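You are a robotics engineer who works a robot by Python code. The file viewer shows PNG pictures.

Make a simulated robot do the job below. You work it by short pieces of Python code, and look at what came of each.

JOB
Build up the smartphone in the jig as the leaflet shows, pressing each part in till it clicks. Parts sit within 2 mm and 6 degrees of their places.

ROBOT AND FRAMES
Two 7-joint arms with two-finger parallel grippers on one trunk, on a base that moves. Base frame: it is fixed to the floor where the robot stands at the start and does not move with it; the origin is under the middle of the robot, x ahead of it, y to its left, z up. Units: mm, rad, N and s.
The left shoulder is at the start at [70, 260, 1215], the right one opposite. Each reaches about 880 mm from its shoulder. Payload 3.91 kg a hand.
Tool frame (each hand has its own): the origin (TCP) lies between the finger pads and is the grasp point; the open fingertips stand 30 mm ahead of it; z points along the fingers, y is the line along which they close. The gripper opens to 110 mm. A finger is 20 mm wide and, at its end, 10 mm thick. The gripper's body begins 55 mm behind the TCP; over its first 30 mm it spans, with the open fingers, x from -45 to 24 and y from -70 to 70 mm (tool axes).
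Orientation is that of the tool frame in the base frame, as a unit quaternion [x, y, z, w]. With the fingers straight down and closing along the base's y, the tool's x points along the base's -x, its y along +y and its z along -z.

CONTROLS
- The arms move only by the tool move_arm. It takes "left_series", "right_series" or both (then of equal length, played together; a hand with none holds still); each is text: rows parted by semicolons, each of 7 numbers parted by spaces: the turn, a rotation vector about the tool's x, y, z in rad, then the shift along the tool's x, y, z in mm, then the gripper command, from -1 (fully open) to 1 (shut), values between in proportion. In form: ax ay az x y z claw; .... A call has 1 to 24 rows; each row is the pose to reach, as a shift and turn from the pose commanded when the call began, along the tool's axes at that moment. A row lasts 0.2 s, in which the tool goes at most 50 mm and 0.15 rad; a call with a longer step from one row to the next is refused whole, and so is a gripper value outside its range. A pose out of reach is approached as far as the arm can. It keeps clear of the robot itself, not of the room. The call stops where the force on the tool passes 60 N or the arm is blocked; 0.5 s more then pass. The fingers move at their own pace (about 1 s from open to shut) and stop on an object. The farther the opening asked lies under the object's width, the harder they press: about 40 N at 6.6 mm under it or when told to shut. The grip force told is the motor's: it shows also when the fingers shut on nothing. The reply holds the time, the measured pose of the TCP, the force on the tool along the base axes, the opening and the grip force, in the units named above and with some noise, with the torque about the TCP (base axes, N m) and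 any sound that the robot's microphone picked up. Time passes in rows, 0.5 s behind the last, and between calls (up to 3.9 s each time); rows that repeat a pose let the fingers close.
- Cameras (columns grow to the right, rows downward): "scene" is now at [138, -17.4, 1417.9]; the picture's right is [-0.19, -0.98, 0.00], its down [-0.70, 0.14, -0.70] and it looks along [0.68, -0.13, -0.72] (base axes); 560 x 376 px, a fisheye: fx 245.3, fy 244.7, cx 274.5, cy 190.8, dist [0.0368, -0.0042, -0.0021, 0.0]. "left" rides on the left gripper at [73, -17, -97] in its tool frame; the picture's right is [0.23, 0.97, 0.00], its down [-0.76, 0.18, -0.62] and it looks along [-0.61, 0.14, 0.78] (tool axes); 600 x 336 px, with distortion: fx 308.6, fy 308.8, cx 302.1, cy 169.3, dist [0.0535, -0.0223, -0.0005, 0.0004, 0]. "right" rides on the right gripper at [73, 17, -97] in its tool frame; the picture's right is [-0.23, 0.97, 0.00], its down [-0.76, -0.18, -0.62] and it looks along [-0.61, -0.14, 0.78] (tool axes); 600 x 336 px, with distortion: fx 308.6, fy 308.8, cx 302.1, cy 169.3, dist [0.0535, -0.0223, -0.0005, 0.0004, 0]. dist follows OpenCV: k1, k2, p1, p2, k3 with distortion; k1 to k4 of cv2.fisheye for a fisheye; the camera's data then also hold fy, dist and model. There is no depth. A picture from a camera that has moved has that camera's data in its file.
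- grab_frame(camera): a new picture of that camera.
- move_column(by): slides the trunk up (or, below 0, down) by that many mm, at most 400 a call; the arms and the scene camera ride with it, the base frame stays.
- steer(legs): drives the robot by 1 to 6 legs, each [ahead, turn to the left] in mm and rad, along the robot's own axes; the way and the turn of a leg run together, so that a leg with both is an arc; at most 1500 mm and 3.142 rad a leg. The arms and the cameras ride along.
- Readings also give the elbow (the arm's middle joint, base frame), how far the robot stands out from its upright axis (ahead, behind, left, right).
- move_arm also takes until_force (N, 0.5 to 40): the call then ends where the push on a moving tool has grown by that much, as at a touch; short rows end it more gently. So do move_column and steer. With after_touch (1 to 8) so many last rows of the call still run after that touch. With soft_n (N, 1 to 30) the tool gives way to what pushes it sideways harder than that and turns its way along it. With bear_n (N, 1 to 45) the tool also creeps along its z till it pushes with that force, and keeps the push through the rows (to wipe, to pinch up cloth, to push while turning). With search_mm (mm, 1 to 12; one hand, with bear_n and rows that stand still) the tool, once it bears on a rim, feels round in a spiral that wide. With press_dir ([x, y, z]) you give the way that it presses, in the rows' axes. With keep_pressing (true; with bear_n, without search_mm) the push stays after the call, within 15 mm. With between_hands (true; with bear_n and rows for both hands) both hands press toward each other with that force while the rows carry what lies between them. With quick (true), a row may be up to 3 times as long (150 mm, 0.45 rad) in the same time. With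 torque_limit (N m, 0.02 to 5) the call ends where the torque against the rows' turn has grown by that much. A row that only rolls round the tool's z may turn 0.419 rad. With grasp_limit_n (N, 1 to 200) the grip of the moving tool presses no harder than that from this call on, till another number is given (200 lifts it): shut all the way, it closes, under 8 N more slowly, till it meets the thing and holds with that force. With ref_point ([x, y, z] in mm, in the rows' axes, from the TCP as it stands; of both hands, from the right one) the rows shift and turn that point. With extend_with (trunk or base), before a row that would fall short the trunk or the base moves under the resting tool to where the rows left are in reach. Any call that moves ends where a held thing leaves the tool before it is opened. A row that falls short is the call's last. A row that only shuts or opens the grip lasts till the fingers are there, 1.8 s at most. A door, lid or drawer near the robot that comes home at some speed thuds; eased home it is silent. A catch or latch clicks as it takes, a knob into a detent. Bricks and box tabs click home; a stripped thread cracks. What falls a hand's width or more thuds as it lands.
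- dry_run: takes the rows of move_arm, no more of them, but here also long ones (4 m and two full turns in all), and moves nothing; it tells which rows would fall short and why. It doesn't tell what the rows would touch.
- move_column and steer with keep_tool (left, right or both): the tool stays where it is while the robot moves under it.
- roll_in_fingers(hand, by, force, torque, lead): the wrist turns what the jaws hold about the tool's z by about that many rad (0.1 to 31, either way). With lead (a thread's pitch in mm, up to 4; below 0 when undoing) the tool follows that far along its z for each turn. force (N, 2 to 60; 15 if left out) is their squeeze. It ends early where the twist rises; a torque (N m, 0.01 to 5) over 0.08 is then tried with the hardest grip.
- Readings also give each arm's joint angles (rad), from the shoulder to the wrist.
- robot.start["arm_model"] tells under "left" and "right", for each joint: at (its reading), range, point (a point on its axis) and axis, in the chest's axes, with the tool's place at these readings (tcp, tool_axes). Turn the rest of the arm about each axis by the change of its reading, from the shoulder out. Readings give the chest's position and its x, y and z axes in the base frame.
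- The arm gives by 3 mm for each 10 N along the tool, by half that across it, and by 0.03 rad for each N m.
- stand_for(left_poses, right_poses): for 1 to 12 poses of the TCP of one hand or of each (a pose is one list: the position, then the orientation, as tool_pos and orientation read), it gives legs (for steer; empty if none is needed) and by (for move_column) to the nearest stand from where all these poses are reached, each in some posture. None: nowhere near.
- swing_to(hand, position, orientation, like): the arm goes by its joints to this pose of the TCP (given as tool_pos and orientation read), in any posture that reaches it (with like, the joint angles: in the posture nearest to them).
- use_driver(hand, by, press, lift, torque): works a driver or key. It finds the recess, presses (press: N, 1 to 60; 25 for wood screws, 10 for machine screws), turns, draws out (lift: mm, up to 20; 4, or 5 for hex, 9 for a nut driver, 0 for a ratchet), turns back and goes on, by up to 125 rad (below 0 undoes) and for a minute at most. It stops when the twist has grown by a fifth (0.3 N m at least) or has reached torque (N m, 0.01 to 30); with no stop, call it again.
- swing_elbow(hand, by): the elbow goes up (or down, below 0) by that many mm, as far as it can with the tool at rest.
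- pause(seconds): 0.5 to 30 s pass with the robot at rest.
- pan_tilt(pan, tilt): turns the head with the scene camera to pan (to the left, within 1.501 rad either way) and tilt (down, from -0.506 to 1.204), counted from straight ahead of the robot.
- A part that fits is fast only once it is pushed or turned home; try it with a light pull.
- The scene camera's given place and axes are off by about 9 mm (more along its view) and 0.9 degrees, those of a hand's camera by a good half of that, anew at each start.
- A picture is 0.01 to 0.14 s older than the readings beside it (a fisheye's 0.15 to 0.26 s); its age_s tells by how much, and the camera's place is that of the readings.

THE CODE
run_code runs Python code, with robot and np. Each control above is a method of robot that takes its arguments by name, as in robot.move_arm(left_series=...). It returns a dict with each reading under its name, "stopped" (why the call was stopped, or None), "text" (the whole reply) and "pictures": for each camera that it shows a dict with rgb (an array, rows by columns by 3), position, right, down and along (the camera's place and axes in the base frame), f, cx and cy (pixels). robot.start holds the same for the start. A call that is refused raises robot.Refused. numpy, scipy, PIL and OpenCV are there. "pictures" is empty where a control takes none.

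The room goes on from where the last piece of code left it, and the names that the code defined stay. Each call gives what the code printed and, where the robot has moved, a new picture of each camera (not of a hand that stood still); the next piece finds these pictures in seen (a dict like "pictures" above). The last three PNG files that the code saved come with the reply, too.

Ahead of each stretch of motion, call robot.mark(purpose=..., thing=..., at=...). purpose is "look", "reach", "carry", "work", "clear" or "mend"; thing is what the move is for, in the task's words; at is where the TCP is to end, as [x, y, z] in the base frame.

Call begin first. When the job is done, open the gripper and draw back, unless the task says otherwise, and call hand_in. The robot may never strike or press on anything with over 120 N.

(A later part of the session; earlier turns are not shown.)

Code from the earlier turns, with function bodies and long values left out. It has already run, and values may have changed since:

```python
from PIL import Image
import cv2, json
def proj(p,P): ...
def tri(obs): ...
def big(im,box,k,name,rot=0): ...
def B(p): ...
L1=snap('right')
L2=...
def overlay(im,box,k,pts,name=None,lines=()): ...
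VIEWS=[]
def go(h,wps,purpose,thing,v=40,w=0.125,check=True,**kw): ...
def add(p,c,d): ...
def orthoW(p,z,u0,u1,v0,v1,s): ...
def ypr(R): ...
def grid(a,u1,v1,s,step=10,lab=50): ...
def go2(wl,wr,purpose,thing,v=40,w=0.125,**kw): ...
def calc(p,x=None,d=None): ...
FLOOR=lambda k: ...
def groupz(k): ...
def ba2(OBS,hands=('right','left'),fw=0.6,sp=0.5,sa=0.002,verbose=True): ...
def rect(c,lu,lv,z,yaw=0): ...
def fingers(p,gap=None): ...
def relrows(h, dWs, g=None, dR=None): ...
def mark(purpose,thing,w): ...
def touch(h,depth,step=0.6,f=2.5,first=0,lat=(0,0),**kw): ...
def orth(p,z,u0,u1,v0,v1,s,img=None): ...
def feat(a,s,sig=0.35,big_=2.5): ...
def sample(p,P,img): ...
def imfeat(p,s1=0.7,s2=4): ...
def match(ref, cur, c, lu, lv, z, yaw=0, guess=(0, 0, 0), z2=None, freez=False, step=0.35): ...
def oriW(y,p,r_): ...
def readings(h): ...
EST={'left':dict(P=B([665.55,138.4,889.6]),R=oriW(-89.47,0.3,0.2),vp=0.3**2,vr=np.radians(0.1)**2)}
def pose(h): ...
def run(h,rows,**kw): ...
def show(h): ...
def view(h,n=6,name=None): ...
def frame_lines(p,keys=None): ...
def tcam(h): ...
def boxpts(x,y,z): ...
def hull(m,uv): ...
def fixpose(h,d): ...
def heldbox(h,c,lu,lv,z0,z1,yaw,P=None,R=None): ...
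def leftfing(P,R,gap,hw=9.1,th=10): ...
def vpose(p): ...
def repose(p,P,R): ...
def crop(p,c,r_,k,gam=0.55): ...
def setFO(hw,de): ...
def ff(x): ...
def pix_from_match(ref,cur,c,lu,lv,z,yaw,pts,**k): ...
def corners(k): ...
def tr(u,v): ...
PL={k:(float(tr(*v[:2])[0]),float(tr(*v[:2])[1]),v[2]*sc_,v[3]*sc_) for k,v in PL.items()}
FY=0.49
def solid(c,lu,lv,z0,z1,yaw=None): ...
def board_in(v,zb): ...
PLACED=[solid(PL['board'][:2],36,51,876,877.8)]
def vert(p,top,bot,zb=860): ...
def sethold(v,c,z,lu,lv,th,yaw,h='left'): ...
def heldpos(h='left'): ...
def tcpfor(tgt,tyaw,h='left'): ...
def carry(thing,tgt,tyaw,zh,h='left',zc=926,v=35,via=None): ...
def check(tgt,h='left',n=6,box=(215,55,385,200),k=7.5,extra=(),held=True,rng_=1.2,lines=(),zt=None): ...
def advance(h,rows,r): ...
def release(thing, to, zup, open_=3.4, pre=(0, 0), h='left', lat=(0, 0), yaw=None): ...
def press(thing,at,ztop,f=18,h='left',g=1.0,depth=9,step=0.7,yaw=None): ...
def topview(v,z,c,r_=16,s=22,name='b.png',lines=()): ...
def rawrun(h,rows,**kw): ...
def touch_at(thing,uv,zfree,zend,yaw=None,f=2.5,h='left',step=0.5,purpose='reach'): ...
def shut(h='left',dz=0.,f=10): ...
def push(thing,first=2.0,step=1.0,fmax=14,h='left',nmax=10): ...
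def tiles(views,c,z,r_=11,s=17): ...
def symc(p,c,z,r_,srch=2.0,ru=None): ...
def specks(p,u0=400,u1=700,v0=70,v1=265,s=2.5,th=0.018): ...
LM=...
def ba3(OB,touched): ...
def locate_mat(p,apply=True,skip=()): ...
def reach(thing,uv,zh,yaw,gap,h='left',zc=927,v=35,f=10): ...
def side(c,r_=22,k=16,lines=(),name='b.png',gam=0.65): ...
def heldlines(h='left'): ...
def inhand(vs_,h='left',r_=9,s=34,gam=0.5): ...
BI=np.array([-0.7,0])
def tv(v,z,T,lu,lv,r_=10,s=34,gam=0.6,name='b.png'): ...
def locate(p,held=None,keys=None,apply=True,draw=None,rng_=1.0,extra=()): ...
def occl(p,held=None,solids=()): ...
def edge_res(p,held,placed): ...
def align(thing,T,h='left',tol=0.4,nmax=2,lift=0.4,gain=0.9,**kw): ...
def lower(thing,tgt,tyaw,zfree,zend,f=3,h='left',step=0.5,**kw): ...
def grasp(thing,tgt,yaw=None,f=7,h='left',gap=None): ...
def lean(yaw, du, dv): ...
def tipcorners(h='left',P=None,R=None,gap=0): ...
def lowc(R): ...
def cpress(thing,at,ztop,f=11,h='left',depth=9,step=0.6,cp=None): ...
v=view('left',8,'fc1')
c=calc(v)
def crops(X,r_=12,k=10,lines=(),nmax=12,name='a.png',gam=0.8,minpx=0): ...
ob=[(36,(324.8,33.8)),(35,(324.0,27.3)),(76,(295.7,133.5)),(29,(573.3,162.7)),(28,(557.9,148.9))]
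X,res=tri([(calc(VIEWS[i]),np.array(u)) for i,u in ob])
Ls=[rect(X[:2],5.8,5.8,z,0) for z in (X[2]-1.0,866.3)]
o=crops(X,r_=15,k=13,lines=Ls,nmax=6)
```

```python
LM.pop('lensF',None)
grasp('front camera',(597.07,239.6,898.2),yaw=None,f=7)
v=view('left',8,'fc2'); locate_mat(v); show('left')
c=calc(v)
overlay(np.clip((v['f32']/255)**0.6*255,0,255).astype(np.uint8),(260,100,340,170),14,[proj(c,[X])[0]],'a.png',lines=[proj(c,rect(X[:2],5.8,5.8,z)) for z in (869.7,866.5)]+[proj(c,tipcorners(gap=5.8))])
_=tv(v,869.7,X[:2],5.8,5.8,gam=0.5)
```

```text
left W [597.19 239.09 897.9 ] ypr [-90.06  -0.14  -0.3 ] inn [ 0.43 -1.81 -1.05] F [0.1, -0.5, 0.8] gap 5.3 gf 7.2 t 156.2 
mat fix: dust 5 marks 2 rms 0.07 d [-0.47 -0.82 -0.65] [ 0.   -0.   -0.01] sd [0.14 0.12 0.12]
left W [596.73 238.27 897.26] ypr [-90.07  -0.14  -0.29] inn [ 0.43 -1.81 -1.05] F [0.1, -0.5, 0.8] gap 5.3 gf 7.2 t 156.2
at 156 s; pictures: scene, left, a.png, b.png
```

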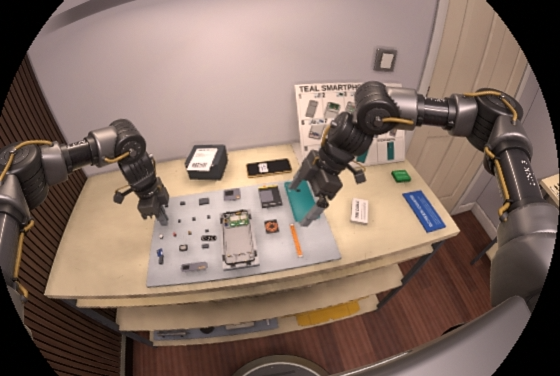

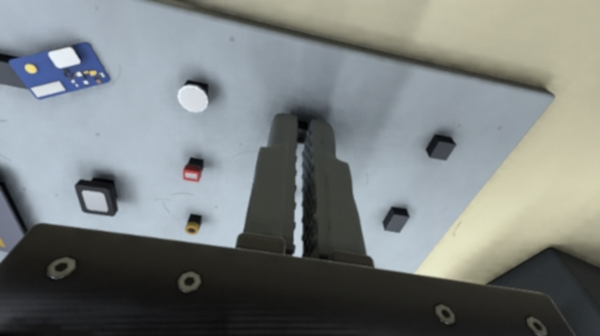

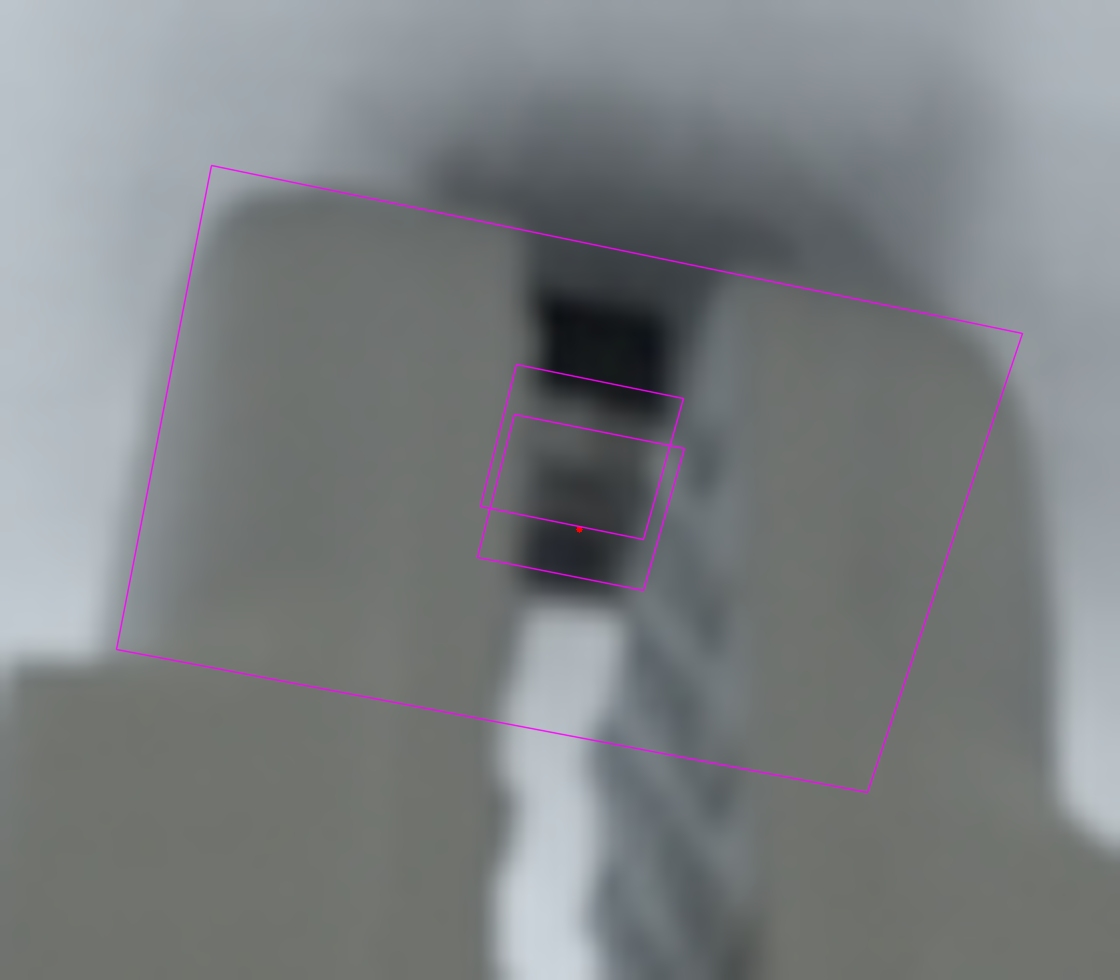

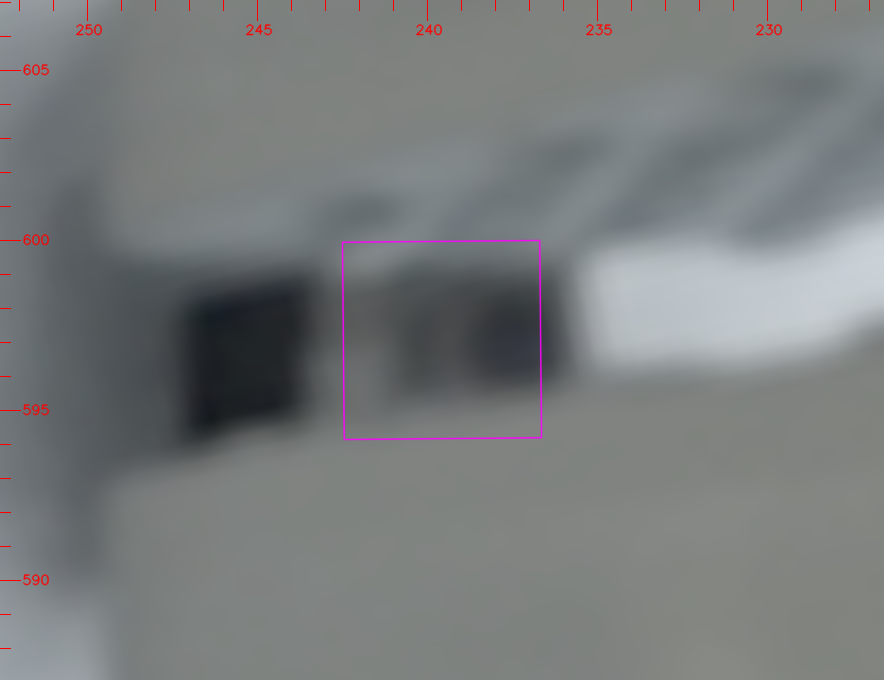

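```python
Vg=v
sethold(v,(596.75,239.6),871.0,5.8,5.8,3.2,0.0)
T=np.array(PL['front'][:2])
carry('front camera',T+0.5*np.array(BI),FY,917)
v=check(T); 
hp,hy=heldpos()
vs=side([584.6,34,886],r_=18,k=20,lines=[rect(hp[:2],5.8,5.8,hp[2]-3.2,hy),tipcorners(gap=5.8)])
inhand([Vg,v])
```

```text
in hand [ 1.4   0.16 26.25] rel yaw 90.07
left W [583.69  32.61 916.98] ypr [-89.86   0.19   0.06] inn [-0.71 -0.1  -0.03] F [0.0, -0.2, 0.3] gap 5.3 gf 7.1 t 158.5 
locate n 112 (u 41 ) rms 0.10 d [0.27 0.28 0.88] [ 0.05  0.03 -0.08]
  coarse [ 0.3 -1.2] total [ 0.57 -0.92  0.88]
left W [584.26  31.69 917.87] ypr [-89.94   0.24   0.02] inn [-0.71 -0.1  -0.03] F [0.0, -0.2, 0.3] gap 5.3 gf 7.1 t 158.5 
held [584.42  33.2  891.62] yaw 0.13 err [-0.23 -0.87]
at 159 s; pictures: scene, left, a.png, b.png, c.png
```

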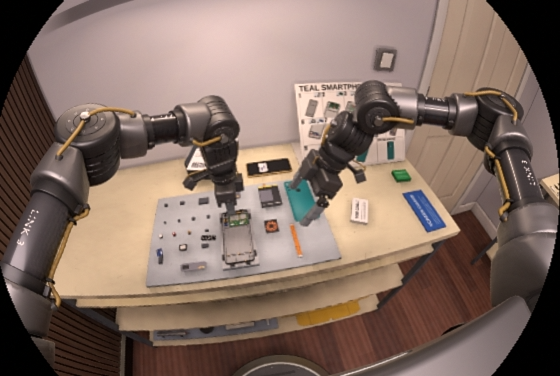

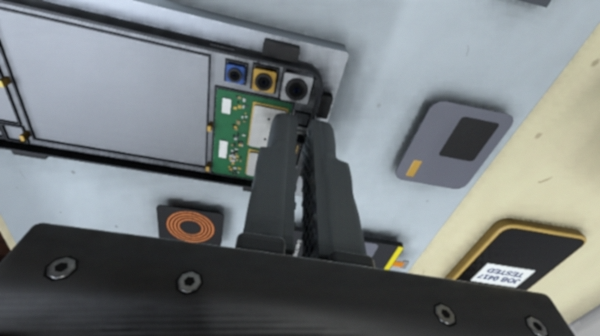

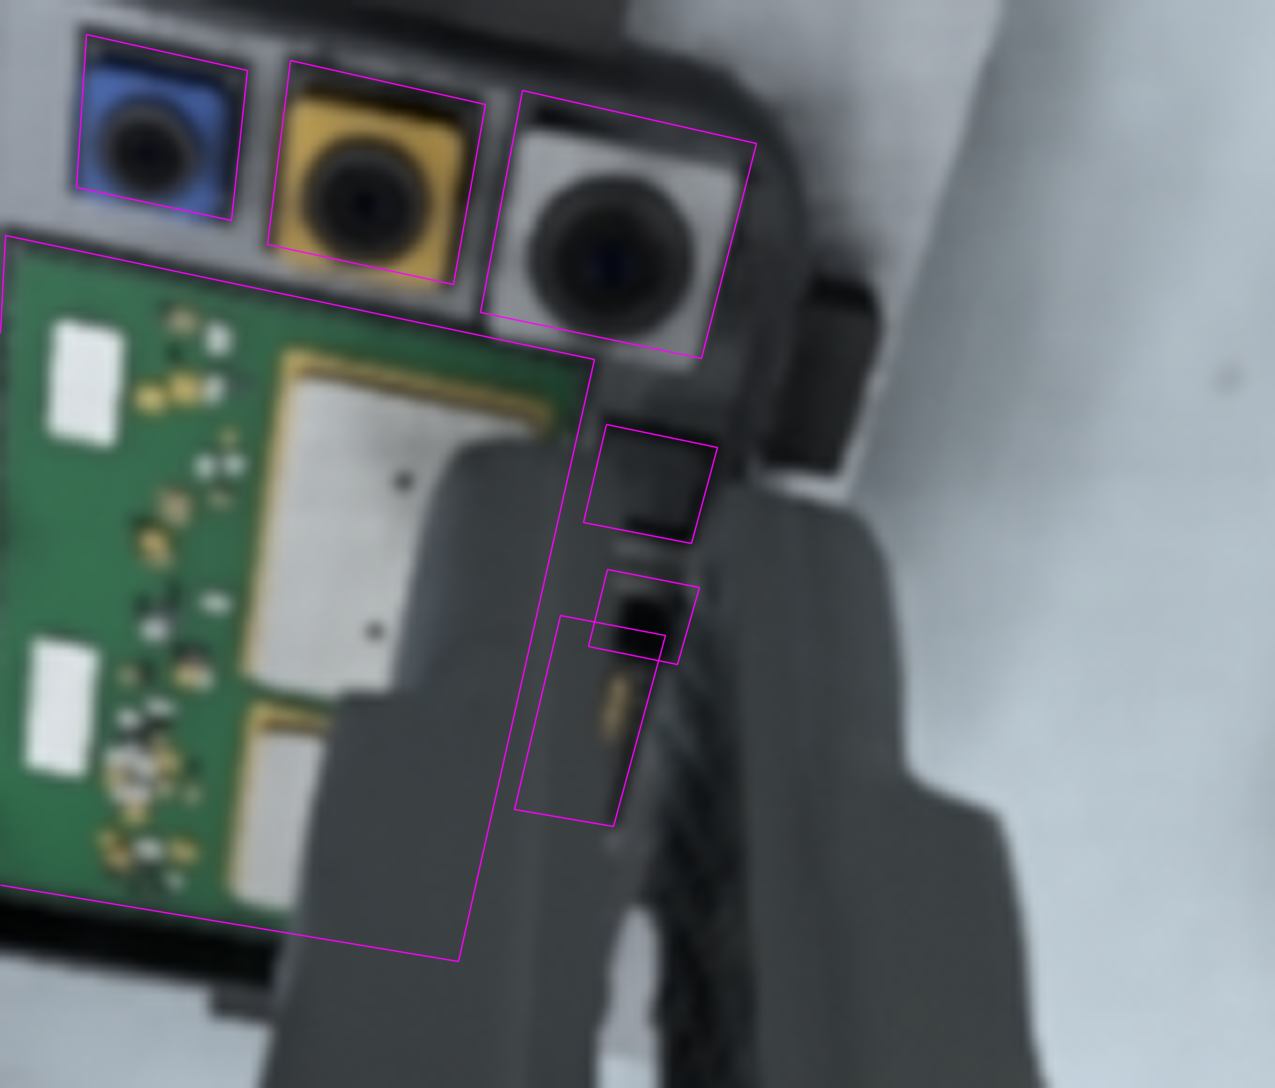

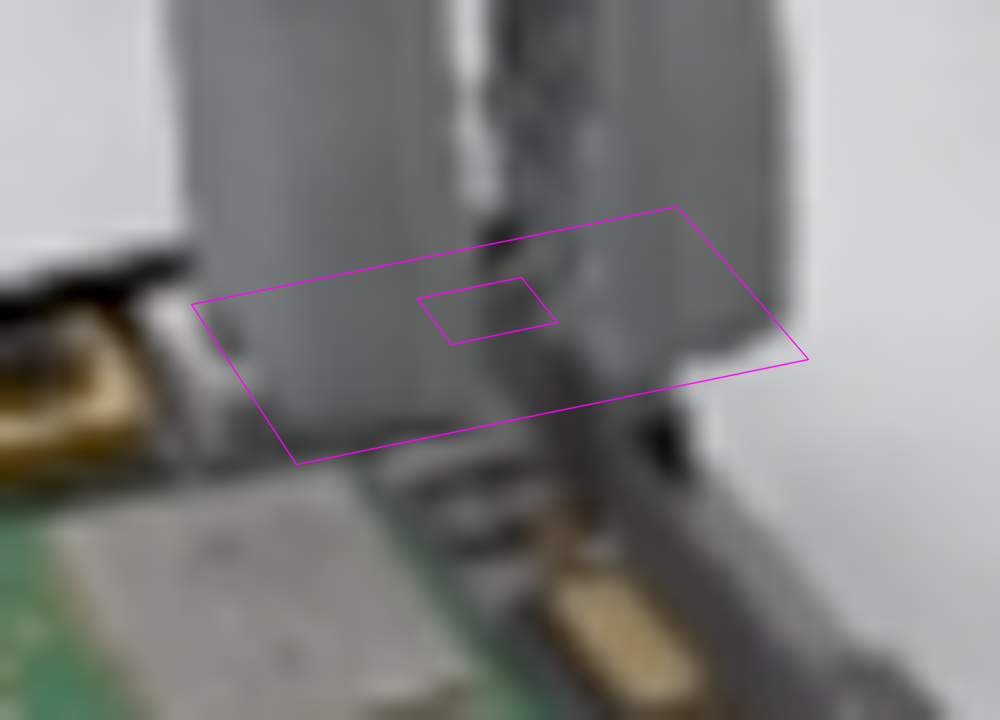

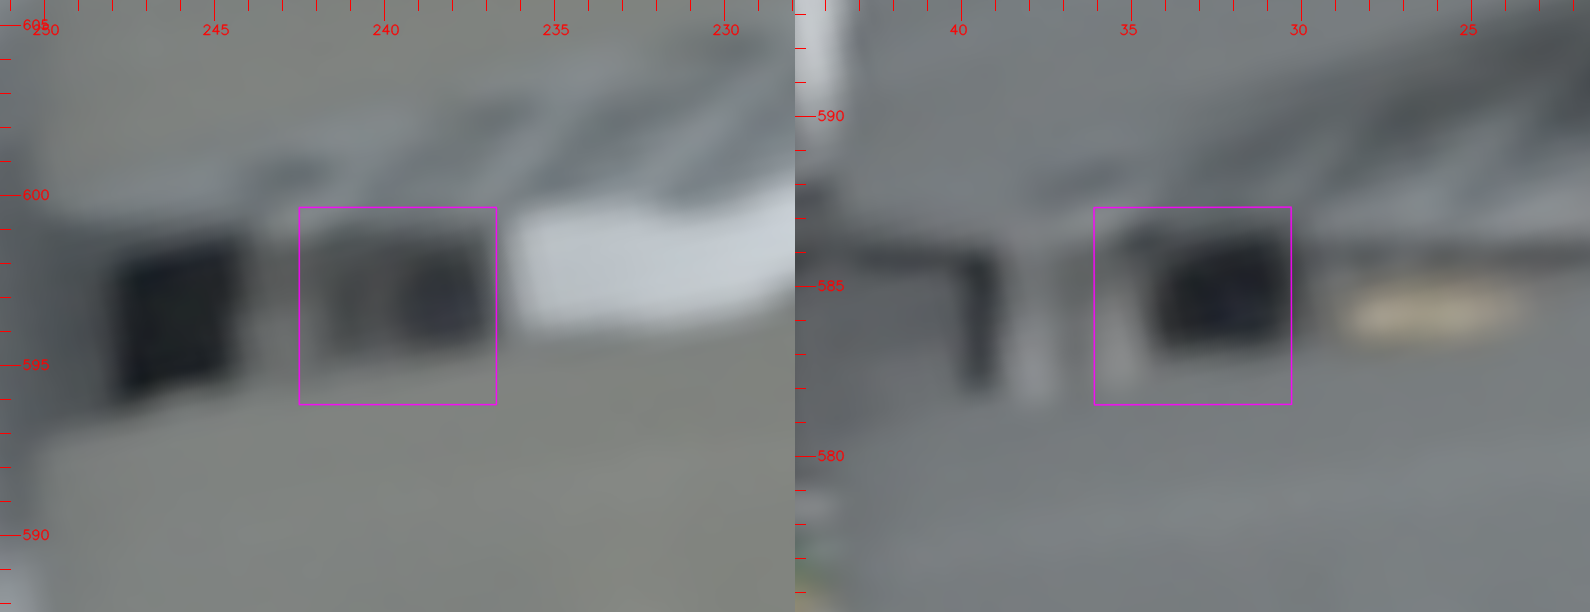

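```python
lower('front camera',T+0.5*np.array(BI)+[0,-0.15],FY,883.5,879.5,f=2.5)
v=check(T)
```

```text
left W [584.06  32.52 911.65] ypr [-89.97   0.24   0.04] inn [-0.42  0.55 -0.48] F [0.9, 0.7, 0.9] gap 5.3 gf 7.5 t 160.1 STOP stopped in row 6 (left hand): the force on the tool changed 
locate n 97 (u 30 ) rms 0.07 d [ 0.05 -0.23  0.13] [-0.01 -0.02 -0.  ]
  coarse [-0.   0.1] total [ 0.05 -0.13  0.13]
left W [584.1   32.38 911.78] ypr [-89.98   0.23   0.06] inn [-0.42  0.55 -0.48] F [0.9, 0.7, 0.9] gap 5.3 gf 7.5 t 160.1 STOP stopped in row 6 (left hand): the force on the tool changed 
held [584.29  33.89 885.53] yaw 0.09 err [-0.36 -0.18]
at 160 s; pictures: scene, left, a.png
```

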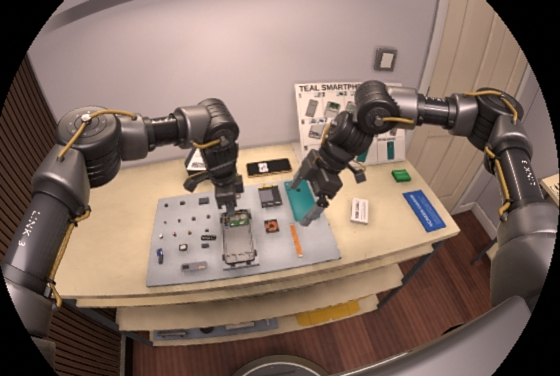

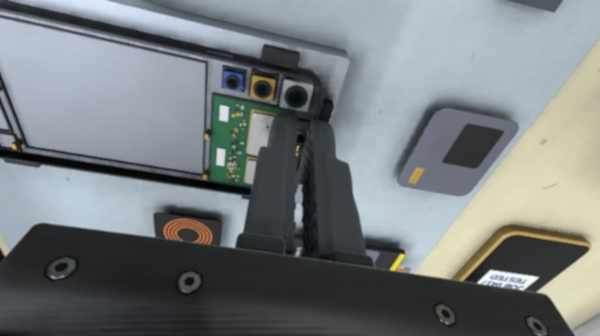

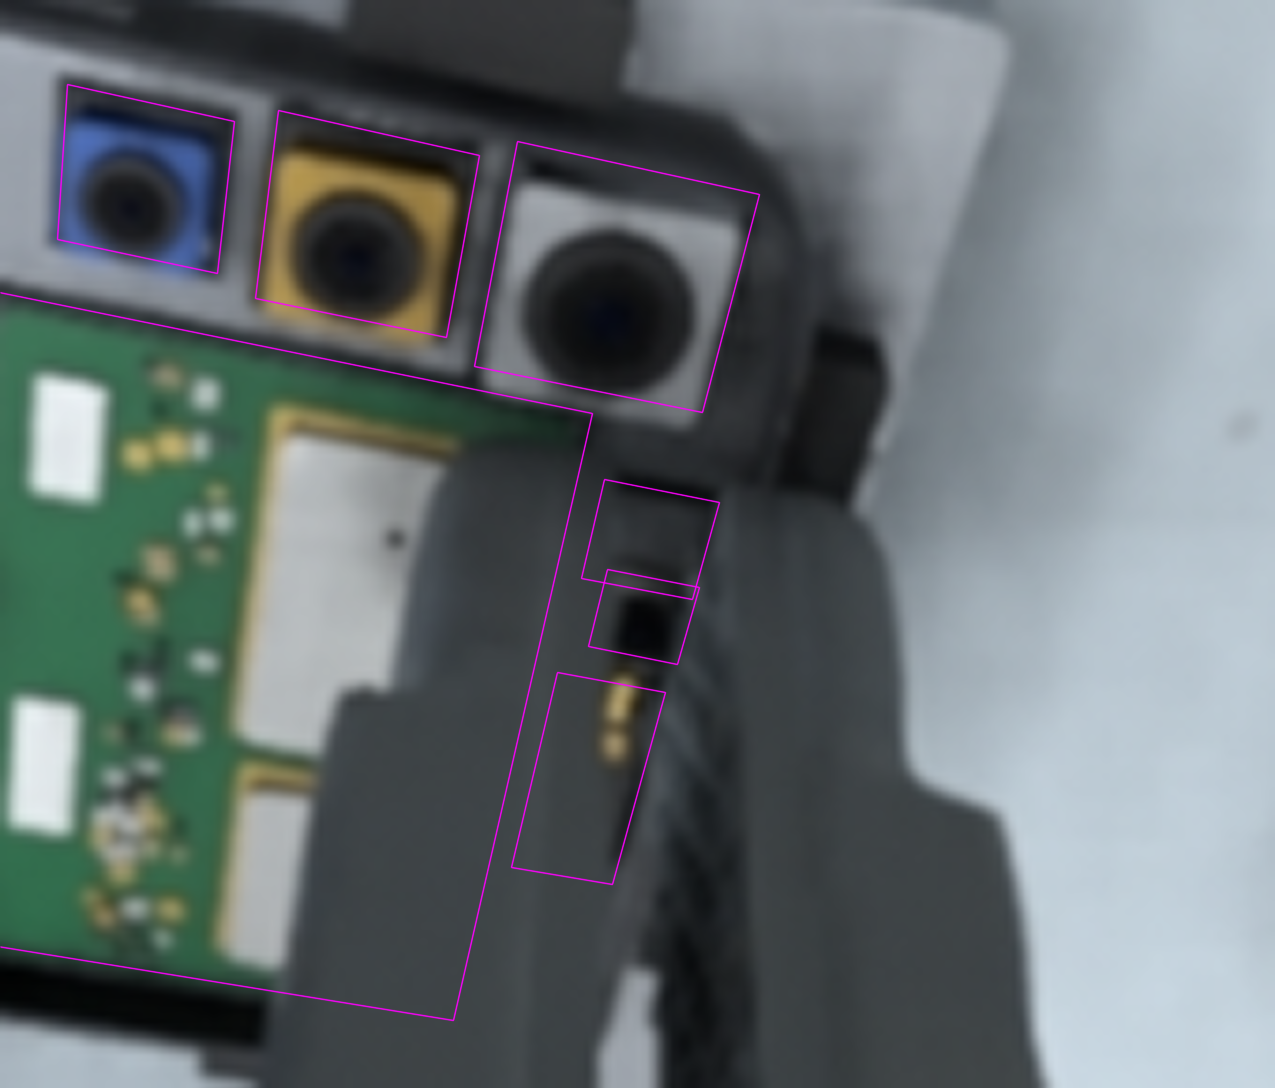

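```python
release('front camera',(582,32.6),890,open_=4.0)
v=check(T,held=False)
_=tv(v,879.8,T,5.8,5.8,gam=0.5)
```

```text
left W [581.78  32.76 919.91] ypr [-89.89   0.22   0.08] inn [-1.09  0.82 -0.46] F [0.6, 0.6, -0.3] gap 9.1 gf 0.0 t 161.8 
locate n 109 (u 42 ) rms 0.06 d [-0.03  0.39 -0.06] [0.05 0.01 0.42]
  coarse [-0.1 -0.4] total [-0.13 -0.01 -0.06]
left W [581.65  32.75 919.85] ypr [-89.47   0.27   0.07] inn [-1.09  0.82 -0.46] F [0.6, 0.6, -0.3] gap 9.1 gf 0.0 t 161.8
at 162 s; pictures: scene, left, a.png, b.png
```

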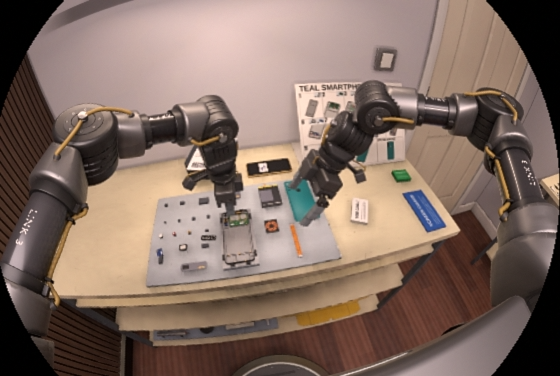

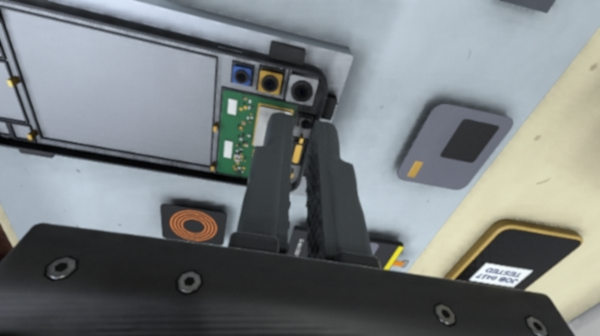

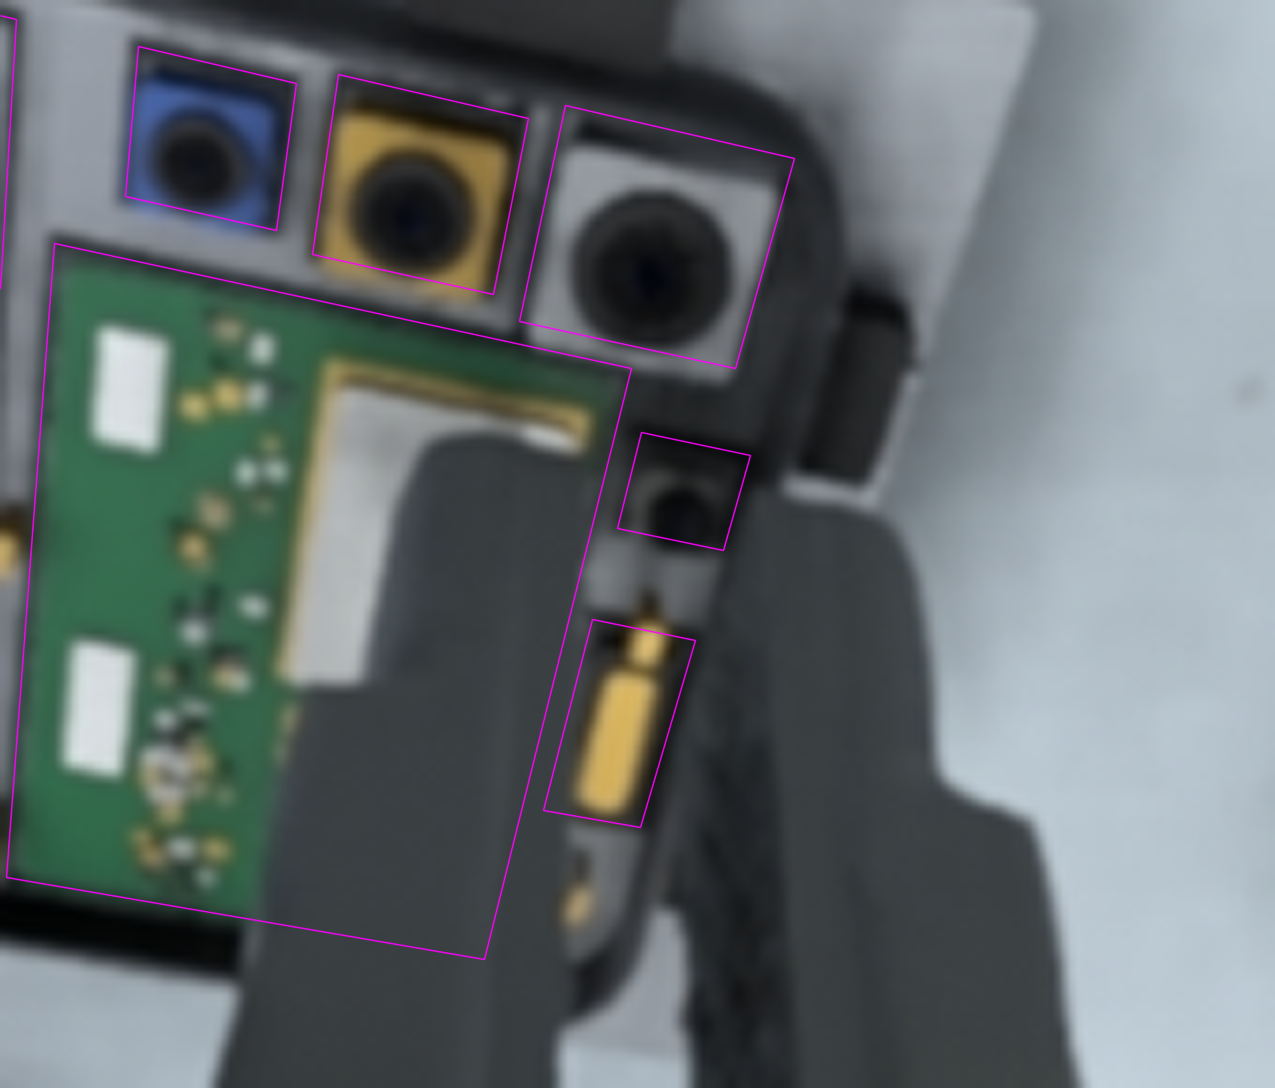

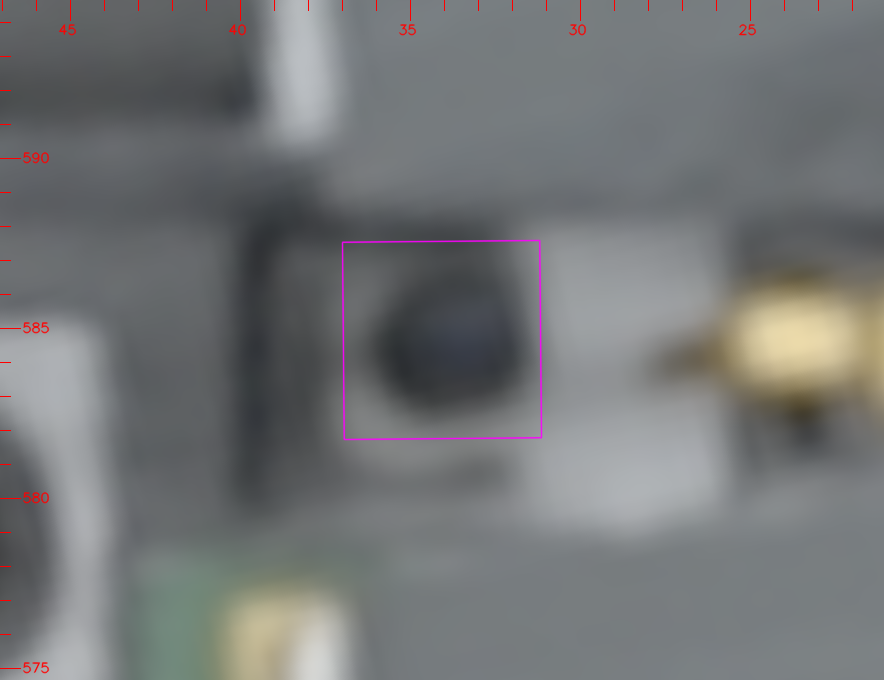

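```python
def leanto(thing,at,z,du,dv,yaw=-90,h='left',up=3):
    Rl=lean(yaw,du,dv); cp=lowc(Rl); Pt=B([at[0],at[1],z])-Rl@cp
    return go(h,[(Pt+[0,0,up],Rl,1.0),(Pt,None,None)],'work',thing,v=12,w=0.08)
leanto('front camera',(586.8,35.8),884.5,8,11)
v=view('left',6); locate(v); print(tipcorners()[0])
r=cpress('front camera',(586.9,35.8),880.3)
v=view('left',6); locate(v); print(tipcorners()[0])
c=calc(v); overlay(np.clip((v['f32']/255)**0.6*255,0,255).astype(np.uint8),(215,55,385,200),7,[],'a.png',lines=frame_lines(v)+[proj(c,tipcorners())])
```

```text
left W [580.27  32.2  916.87] ypr [-89.34 -10.96  -8.02] inn [-0.28  0.51 -0.51] F [-0.5, 0.0, 1.1] gap 0.0 gf 31.2 t 163.1 
locate n 104 (u 48 ) rms 0.06 d [ 0.48 -0.13  0.31] [ 0.1   0.18 -0.36]
  coarse [-0.3 -0. ] total [ 0.18 -0.13  0.31]
[586.83  35.75 884.68]
>> heard: snap
left W [580.4   32.22 909.88] ypr [-89.67 -10.86  -8.21] inn [-0.54  0.48  1.51] F [0.9, 0.7, 2.1] gap 0.0 gf 31.1 t 167.2 STOP stopped in row 18 (left hand): the force on the tool changed
heard snap torque None
locate n 104 (u 47 ) rms 0.06 d [0.58 0.81 1.12] [ 0.02 -0.02 -0.06]
  coarse [-1.1 -1.7] total [-0.52 -0.89  1.12]
[586.28  35.02 878.5 ]
at 167 s; pictures: scene, left, a.png
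```

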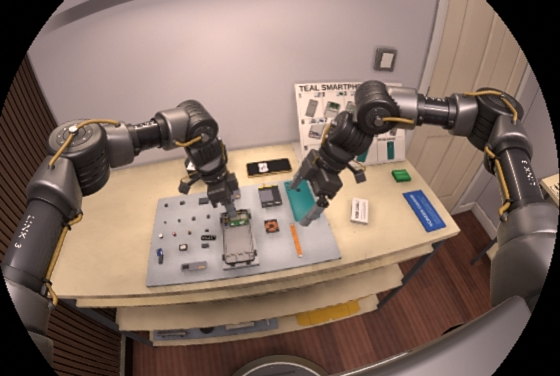

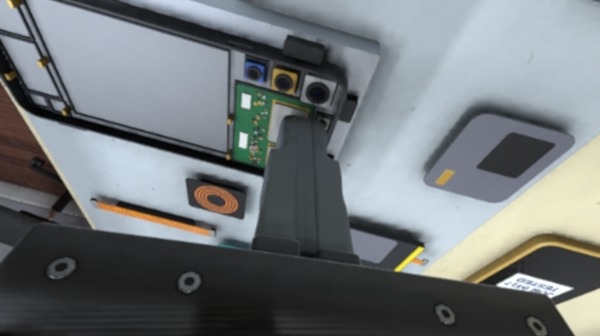

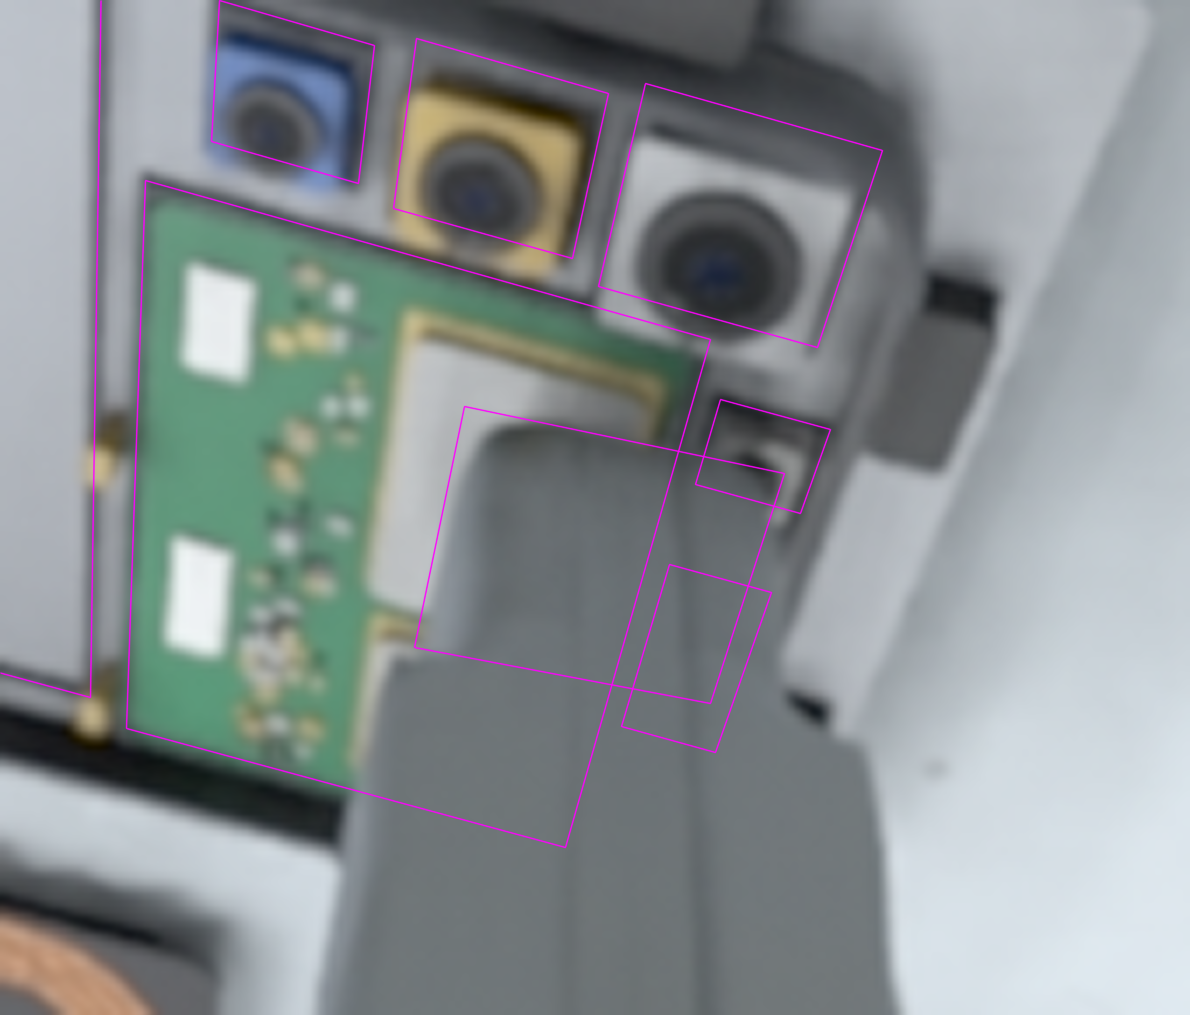

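```python
PLACED.append(solid(PL['front'],6,6,876,880.3)); EST['left']['vp']=.3**2
o=crops((490,168,870),r_=36,k=5.5 if False else 5,nmax=9)
for d,i,uv in o: print(i,round(d),uv,calc(VIEWS[i])['position'])
big(L1['rgb'],(60,80,230,170),7,'b.png')
Image.fromarray(L2['rgb']).resize((1200,672),Image.LANCZOS).save('c.png')
```

```text
29 171 [303.33 216.28] [453.11 287.95 986.52]
28 180 [304.29 199.81] [451.76 287.9  998.21]
36 185 [ 59.81 133.01] [581.52 269.76 994.52]
35 190 [ 69.12 124.77] [ 580.63  269.6  1002.36]
77 213 [ 83.54 204.22] [580.52 316.39 993.28]
76 222 [ 90.77 197.09] [ 582.23  320.58 1002.88]
4 449 [353.09 170.91] [ 501.88 -247.66 1038.07]
38 449 [353.09 170.91] [ 501.88 -247.66 1038.07]
40 449 [353.09 170.91] [ 501.88 -247.66 1038.07]
at 167 s; pictures: a.png, b.png, c.png
```

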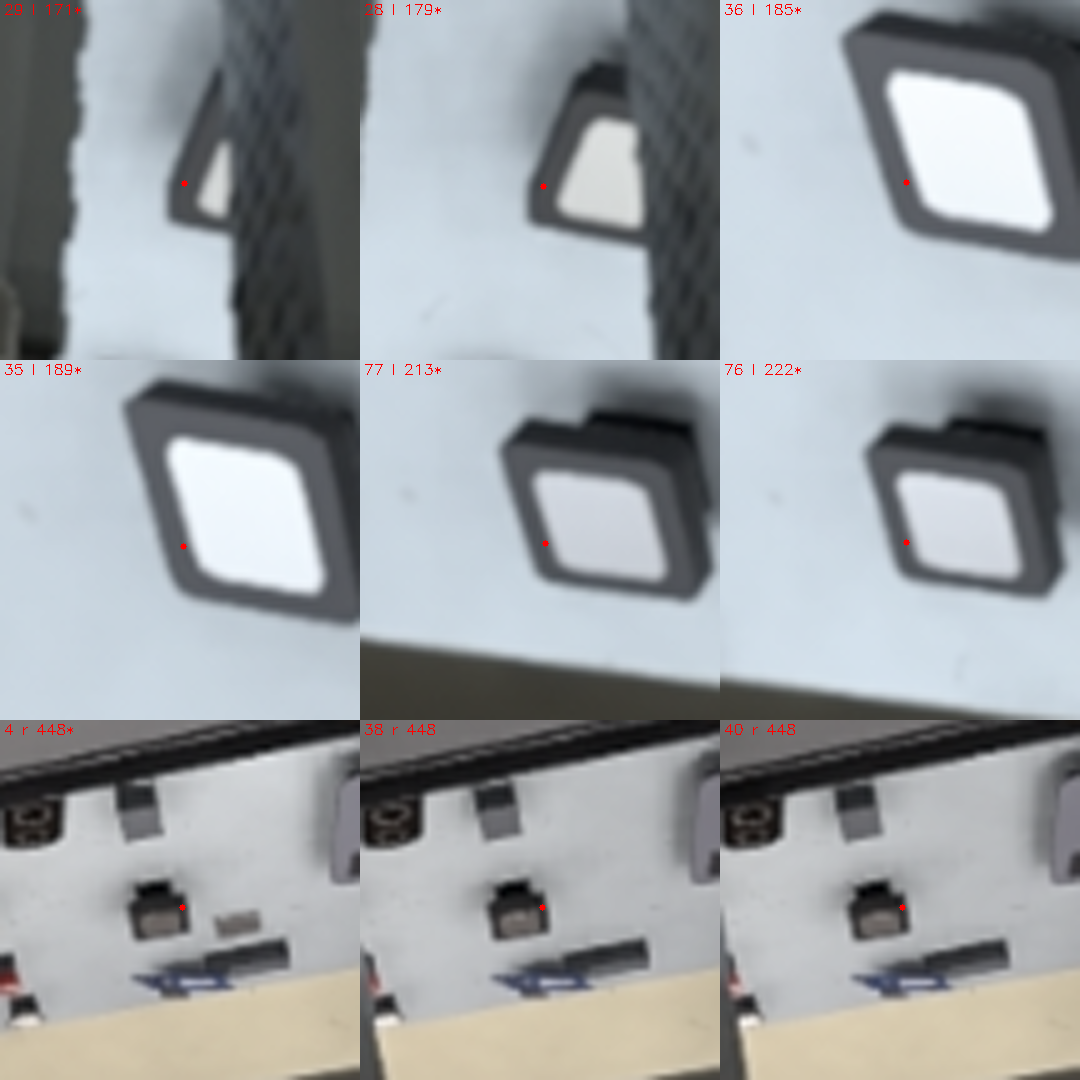

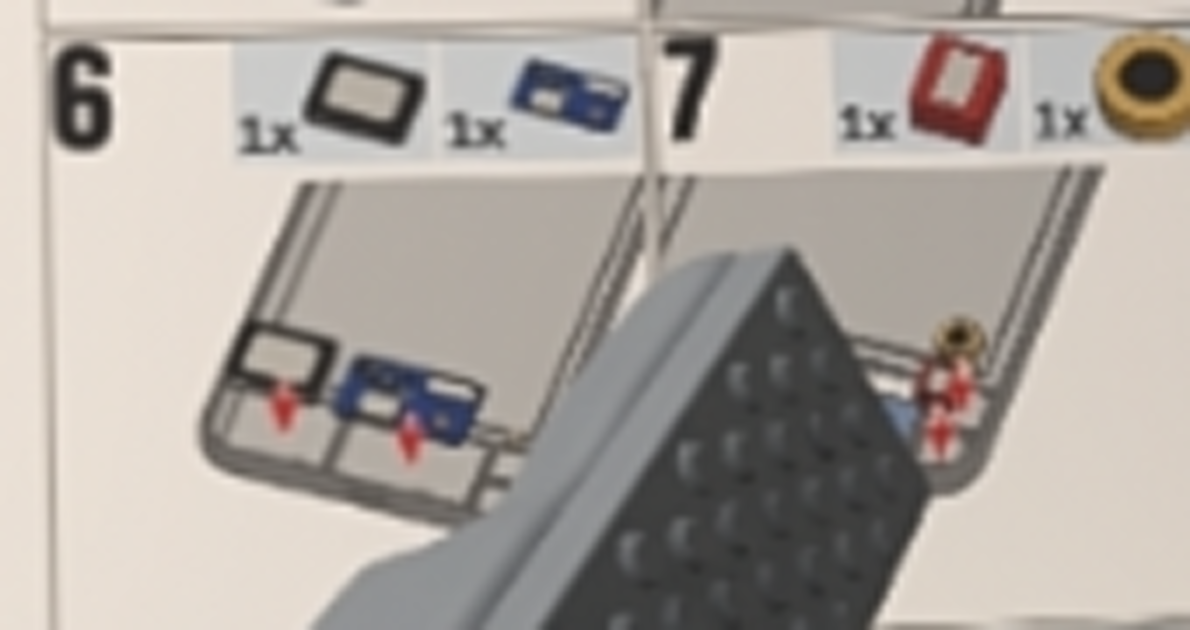

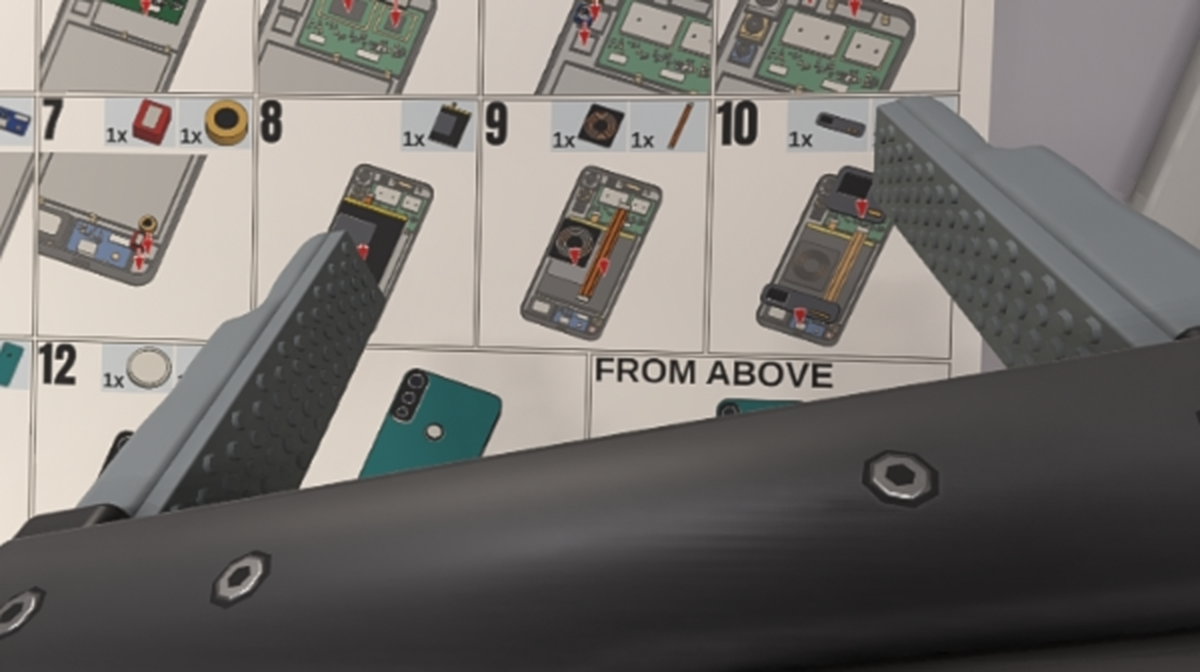

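```python
ob=[(36,(72.9,126.9)),(35,(81.5,118.7)),(77,(94.5,200.9)),(76,(101.1,193.5)),(4,(348.9,174.1))]
X,res=tri([(calc(VIEWS[i]),np.array(u)) for i,u in ob]); print(X,res)
ims=[]
for i in (36,77):
    p=VIEWS[i]; q=dict(p); q['rgb']=np.clip((p['f32']/255)**0.7*255,0,255).astype(np.uint8)
    ims.append(topview(q,X[2],X,r_=15,s=16,name=None,lines=[rect(X,16.9,22.2,X[2],0)]))
Image.fromarray(np.hstack(ims)).save('a.png')
```

```text
[496.97 173.71 871.2 ] [array([-0.6,  0.2]), array([-0.1,  0.1]), array([-0.2, -0.3]), array([-0.,  0.]), array([-0.3, -0.1])]
at 167 s; pictures: a.png
```

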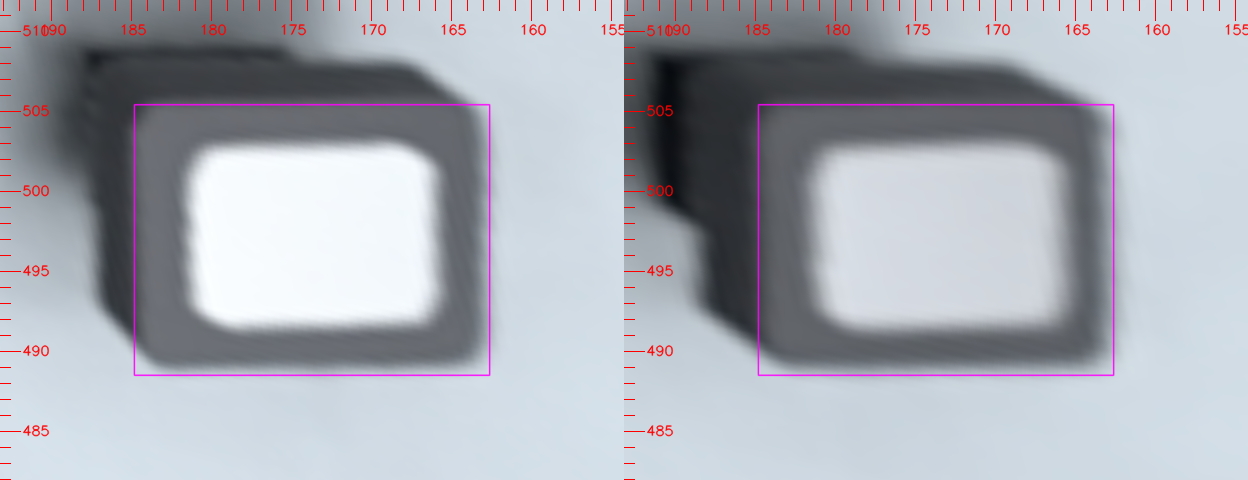

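```python
reach('speaker',(497.2,173.8),909,-88.8,26,f=8)
v=view('left',8,'sp1'); locate_mat(v); show('left')
print(symc(v,(497.2,173.8),871.0,7.5,ru=6.5))
_=tv(v,870.9,(497.2,173.8),16.5,22,r_=14,s=26,gam=0.7)
```

```text
left W [497.35 174.39 908.03] ypr [-88.7   -0.23   0.05] inn [ 0.22  0.84 -1.38] F [0.7, 0.2, -0.2] gap 26.4 gf 0.1 t 169.0 
mat fix: dust 7 marks 3 rms 0.15 d [-0.48  0.84  0.09] [-0.04 -0.01  0.29] sd [0.12 0.12 0.15]
left W [496.87 175.22 908.13] ypr [-88.41  -0.27   0.06] inn [ 0.22  0.84 -1.38] F [0.7, 0.2, -0.2] gap 26.4 gf 0.1 t 169.0 
(array([497.46, 173.04]), np.float64(0.06837189942598343), array([299.48, 130.83]))
at 169 s; pictures: scene, left, b.png
```

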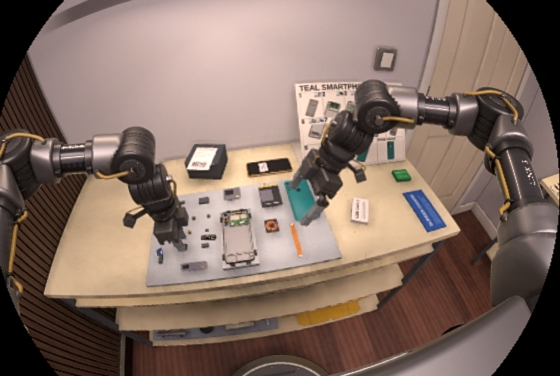

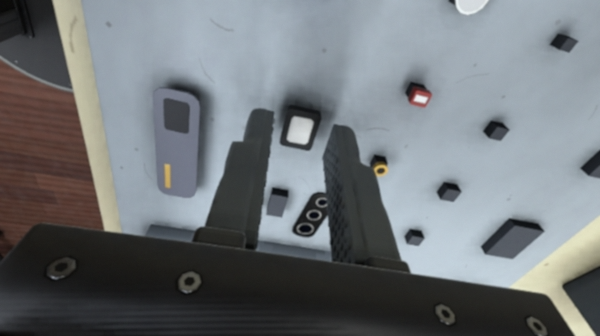

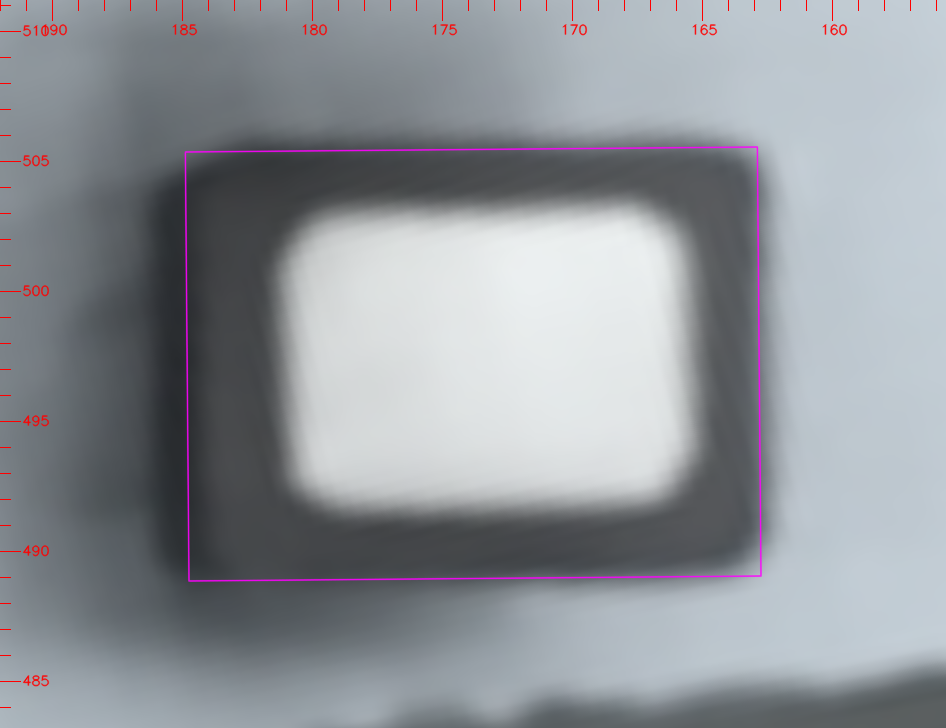

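```python
Vp=v
grasp('speaker',(497.3,173.4,899.4),yaw=-88.0,f=8)
v=view('left',8,'sp2'); locate_mat(v); show('left'); Vg=v
print(match(Vp,v,(497.4,173.3),14,20,870.9))
_=tv(v,870.9,(497.3,173.4),16.5,22,r_=14,s=26,gam=0.7)
```

```text
left W [497.4  173.28 899.16] ypr [-88.44  -0.26   0.04] inn [ 0.49 -0.58 -1.12] F [-0.2, -1.0, 0.2] gap 16.5 gf 10.9 t 171.4 
mat fix: dust 8 marks 3 rms 0.17 d [ 0.04 -0.48 -0.99] [-0.03  0.05 -0.  ] sd [0.1  0.1  0.11]
left W [497.44 172.79 898.18] ypr [-88.44  -0.29  -0.01] inn [ 0.49 -0.58 -1.12] F [-0.2, -1.0, 0.2] gap 16.5 gf 10.9 t 171.4 
(array([ 0.15, -0.23,  2.12]), np.float64(0.972195978273354))
at 171 s; pictures: scene, left, b.png
```

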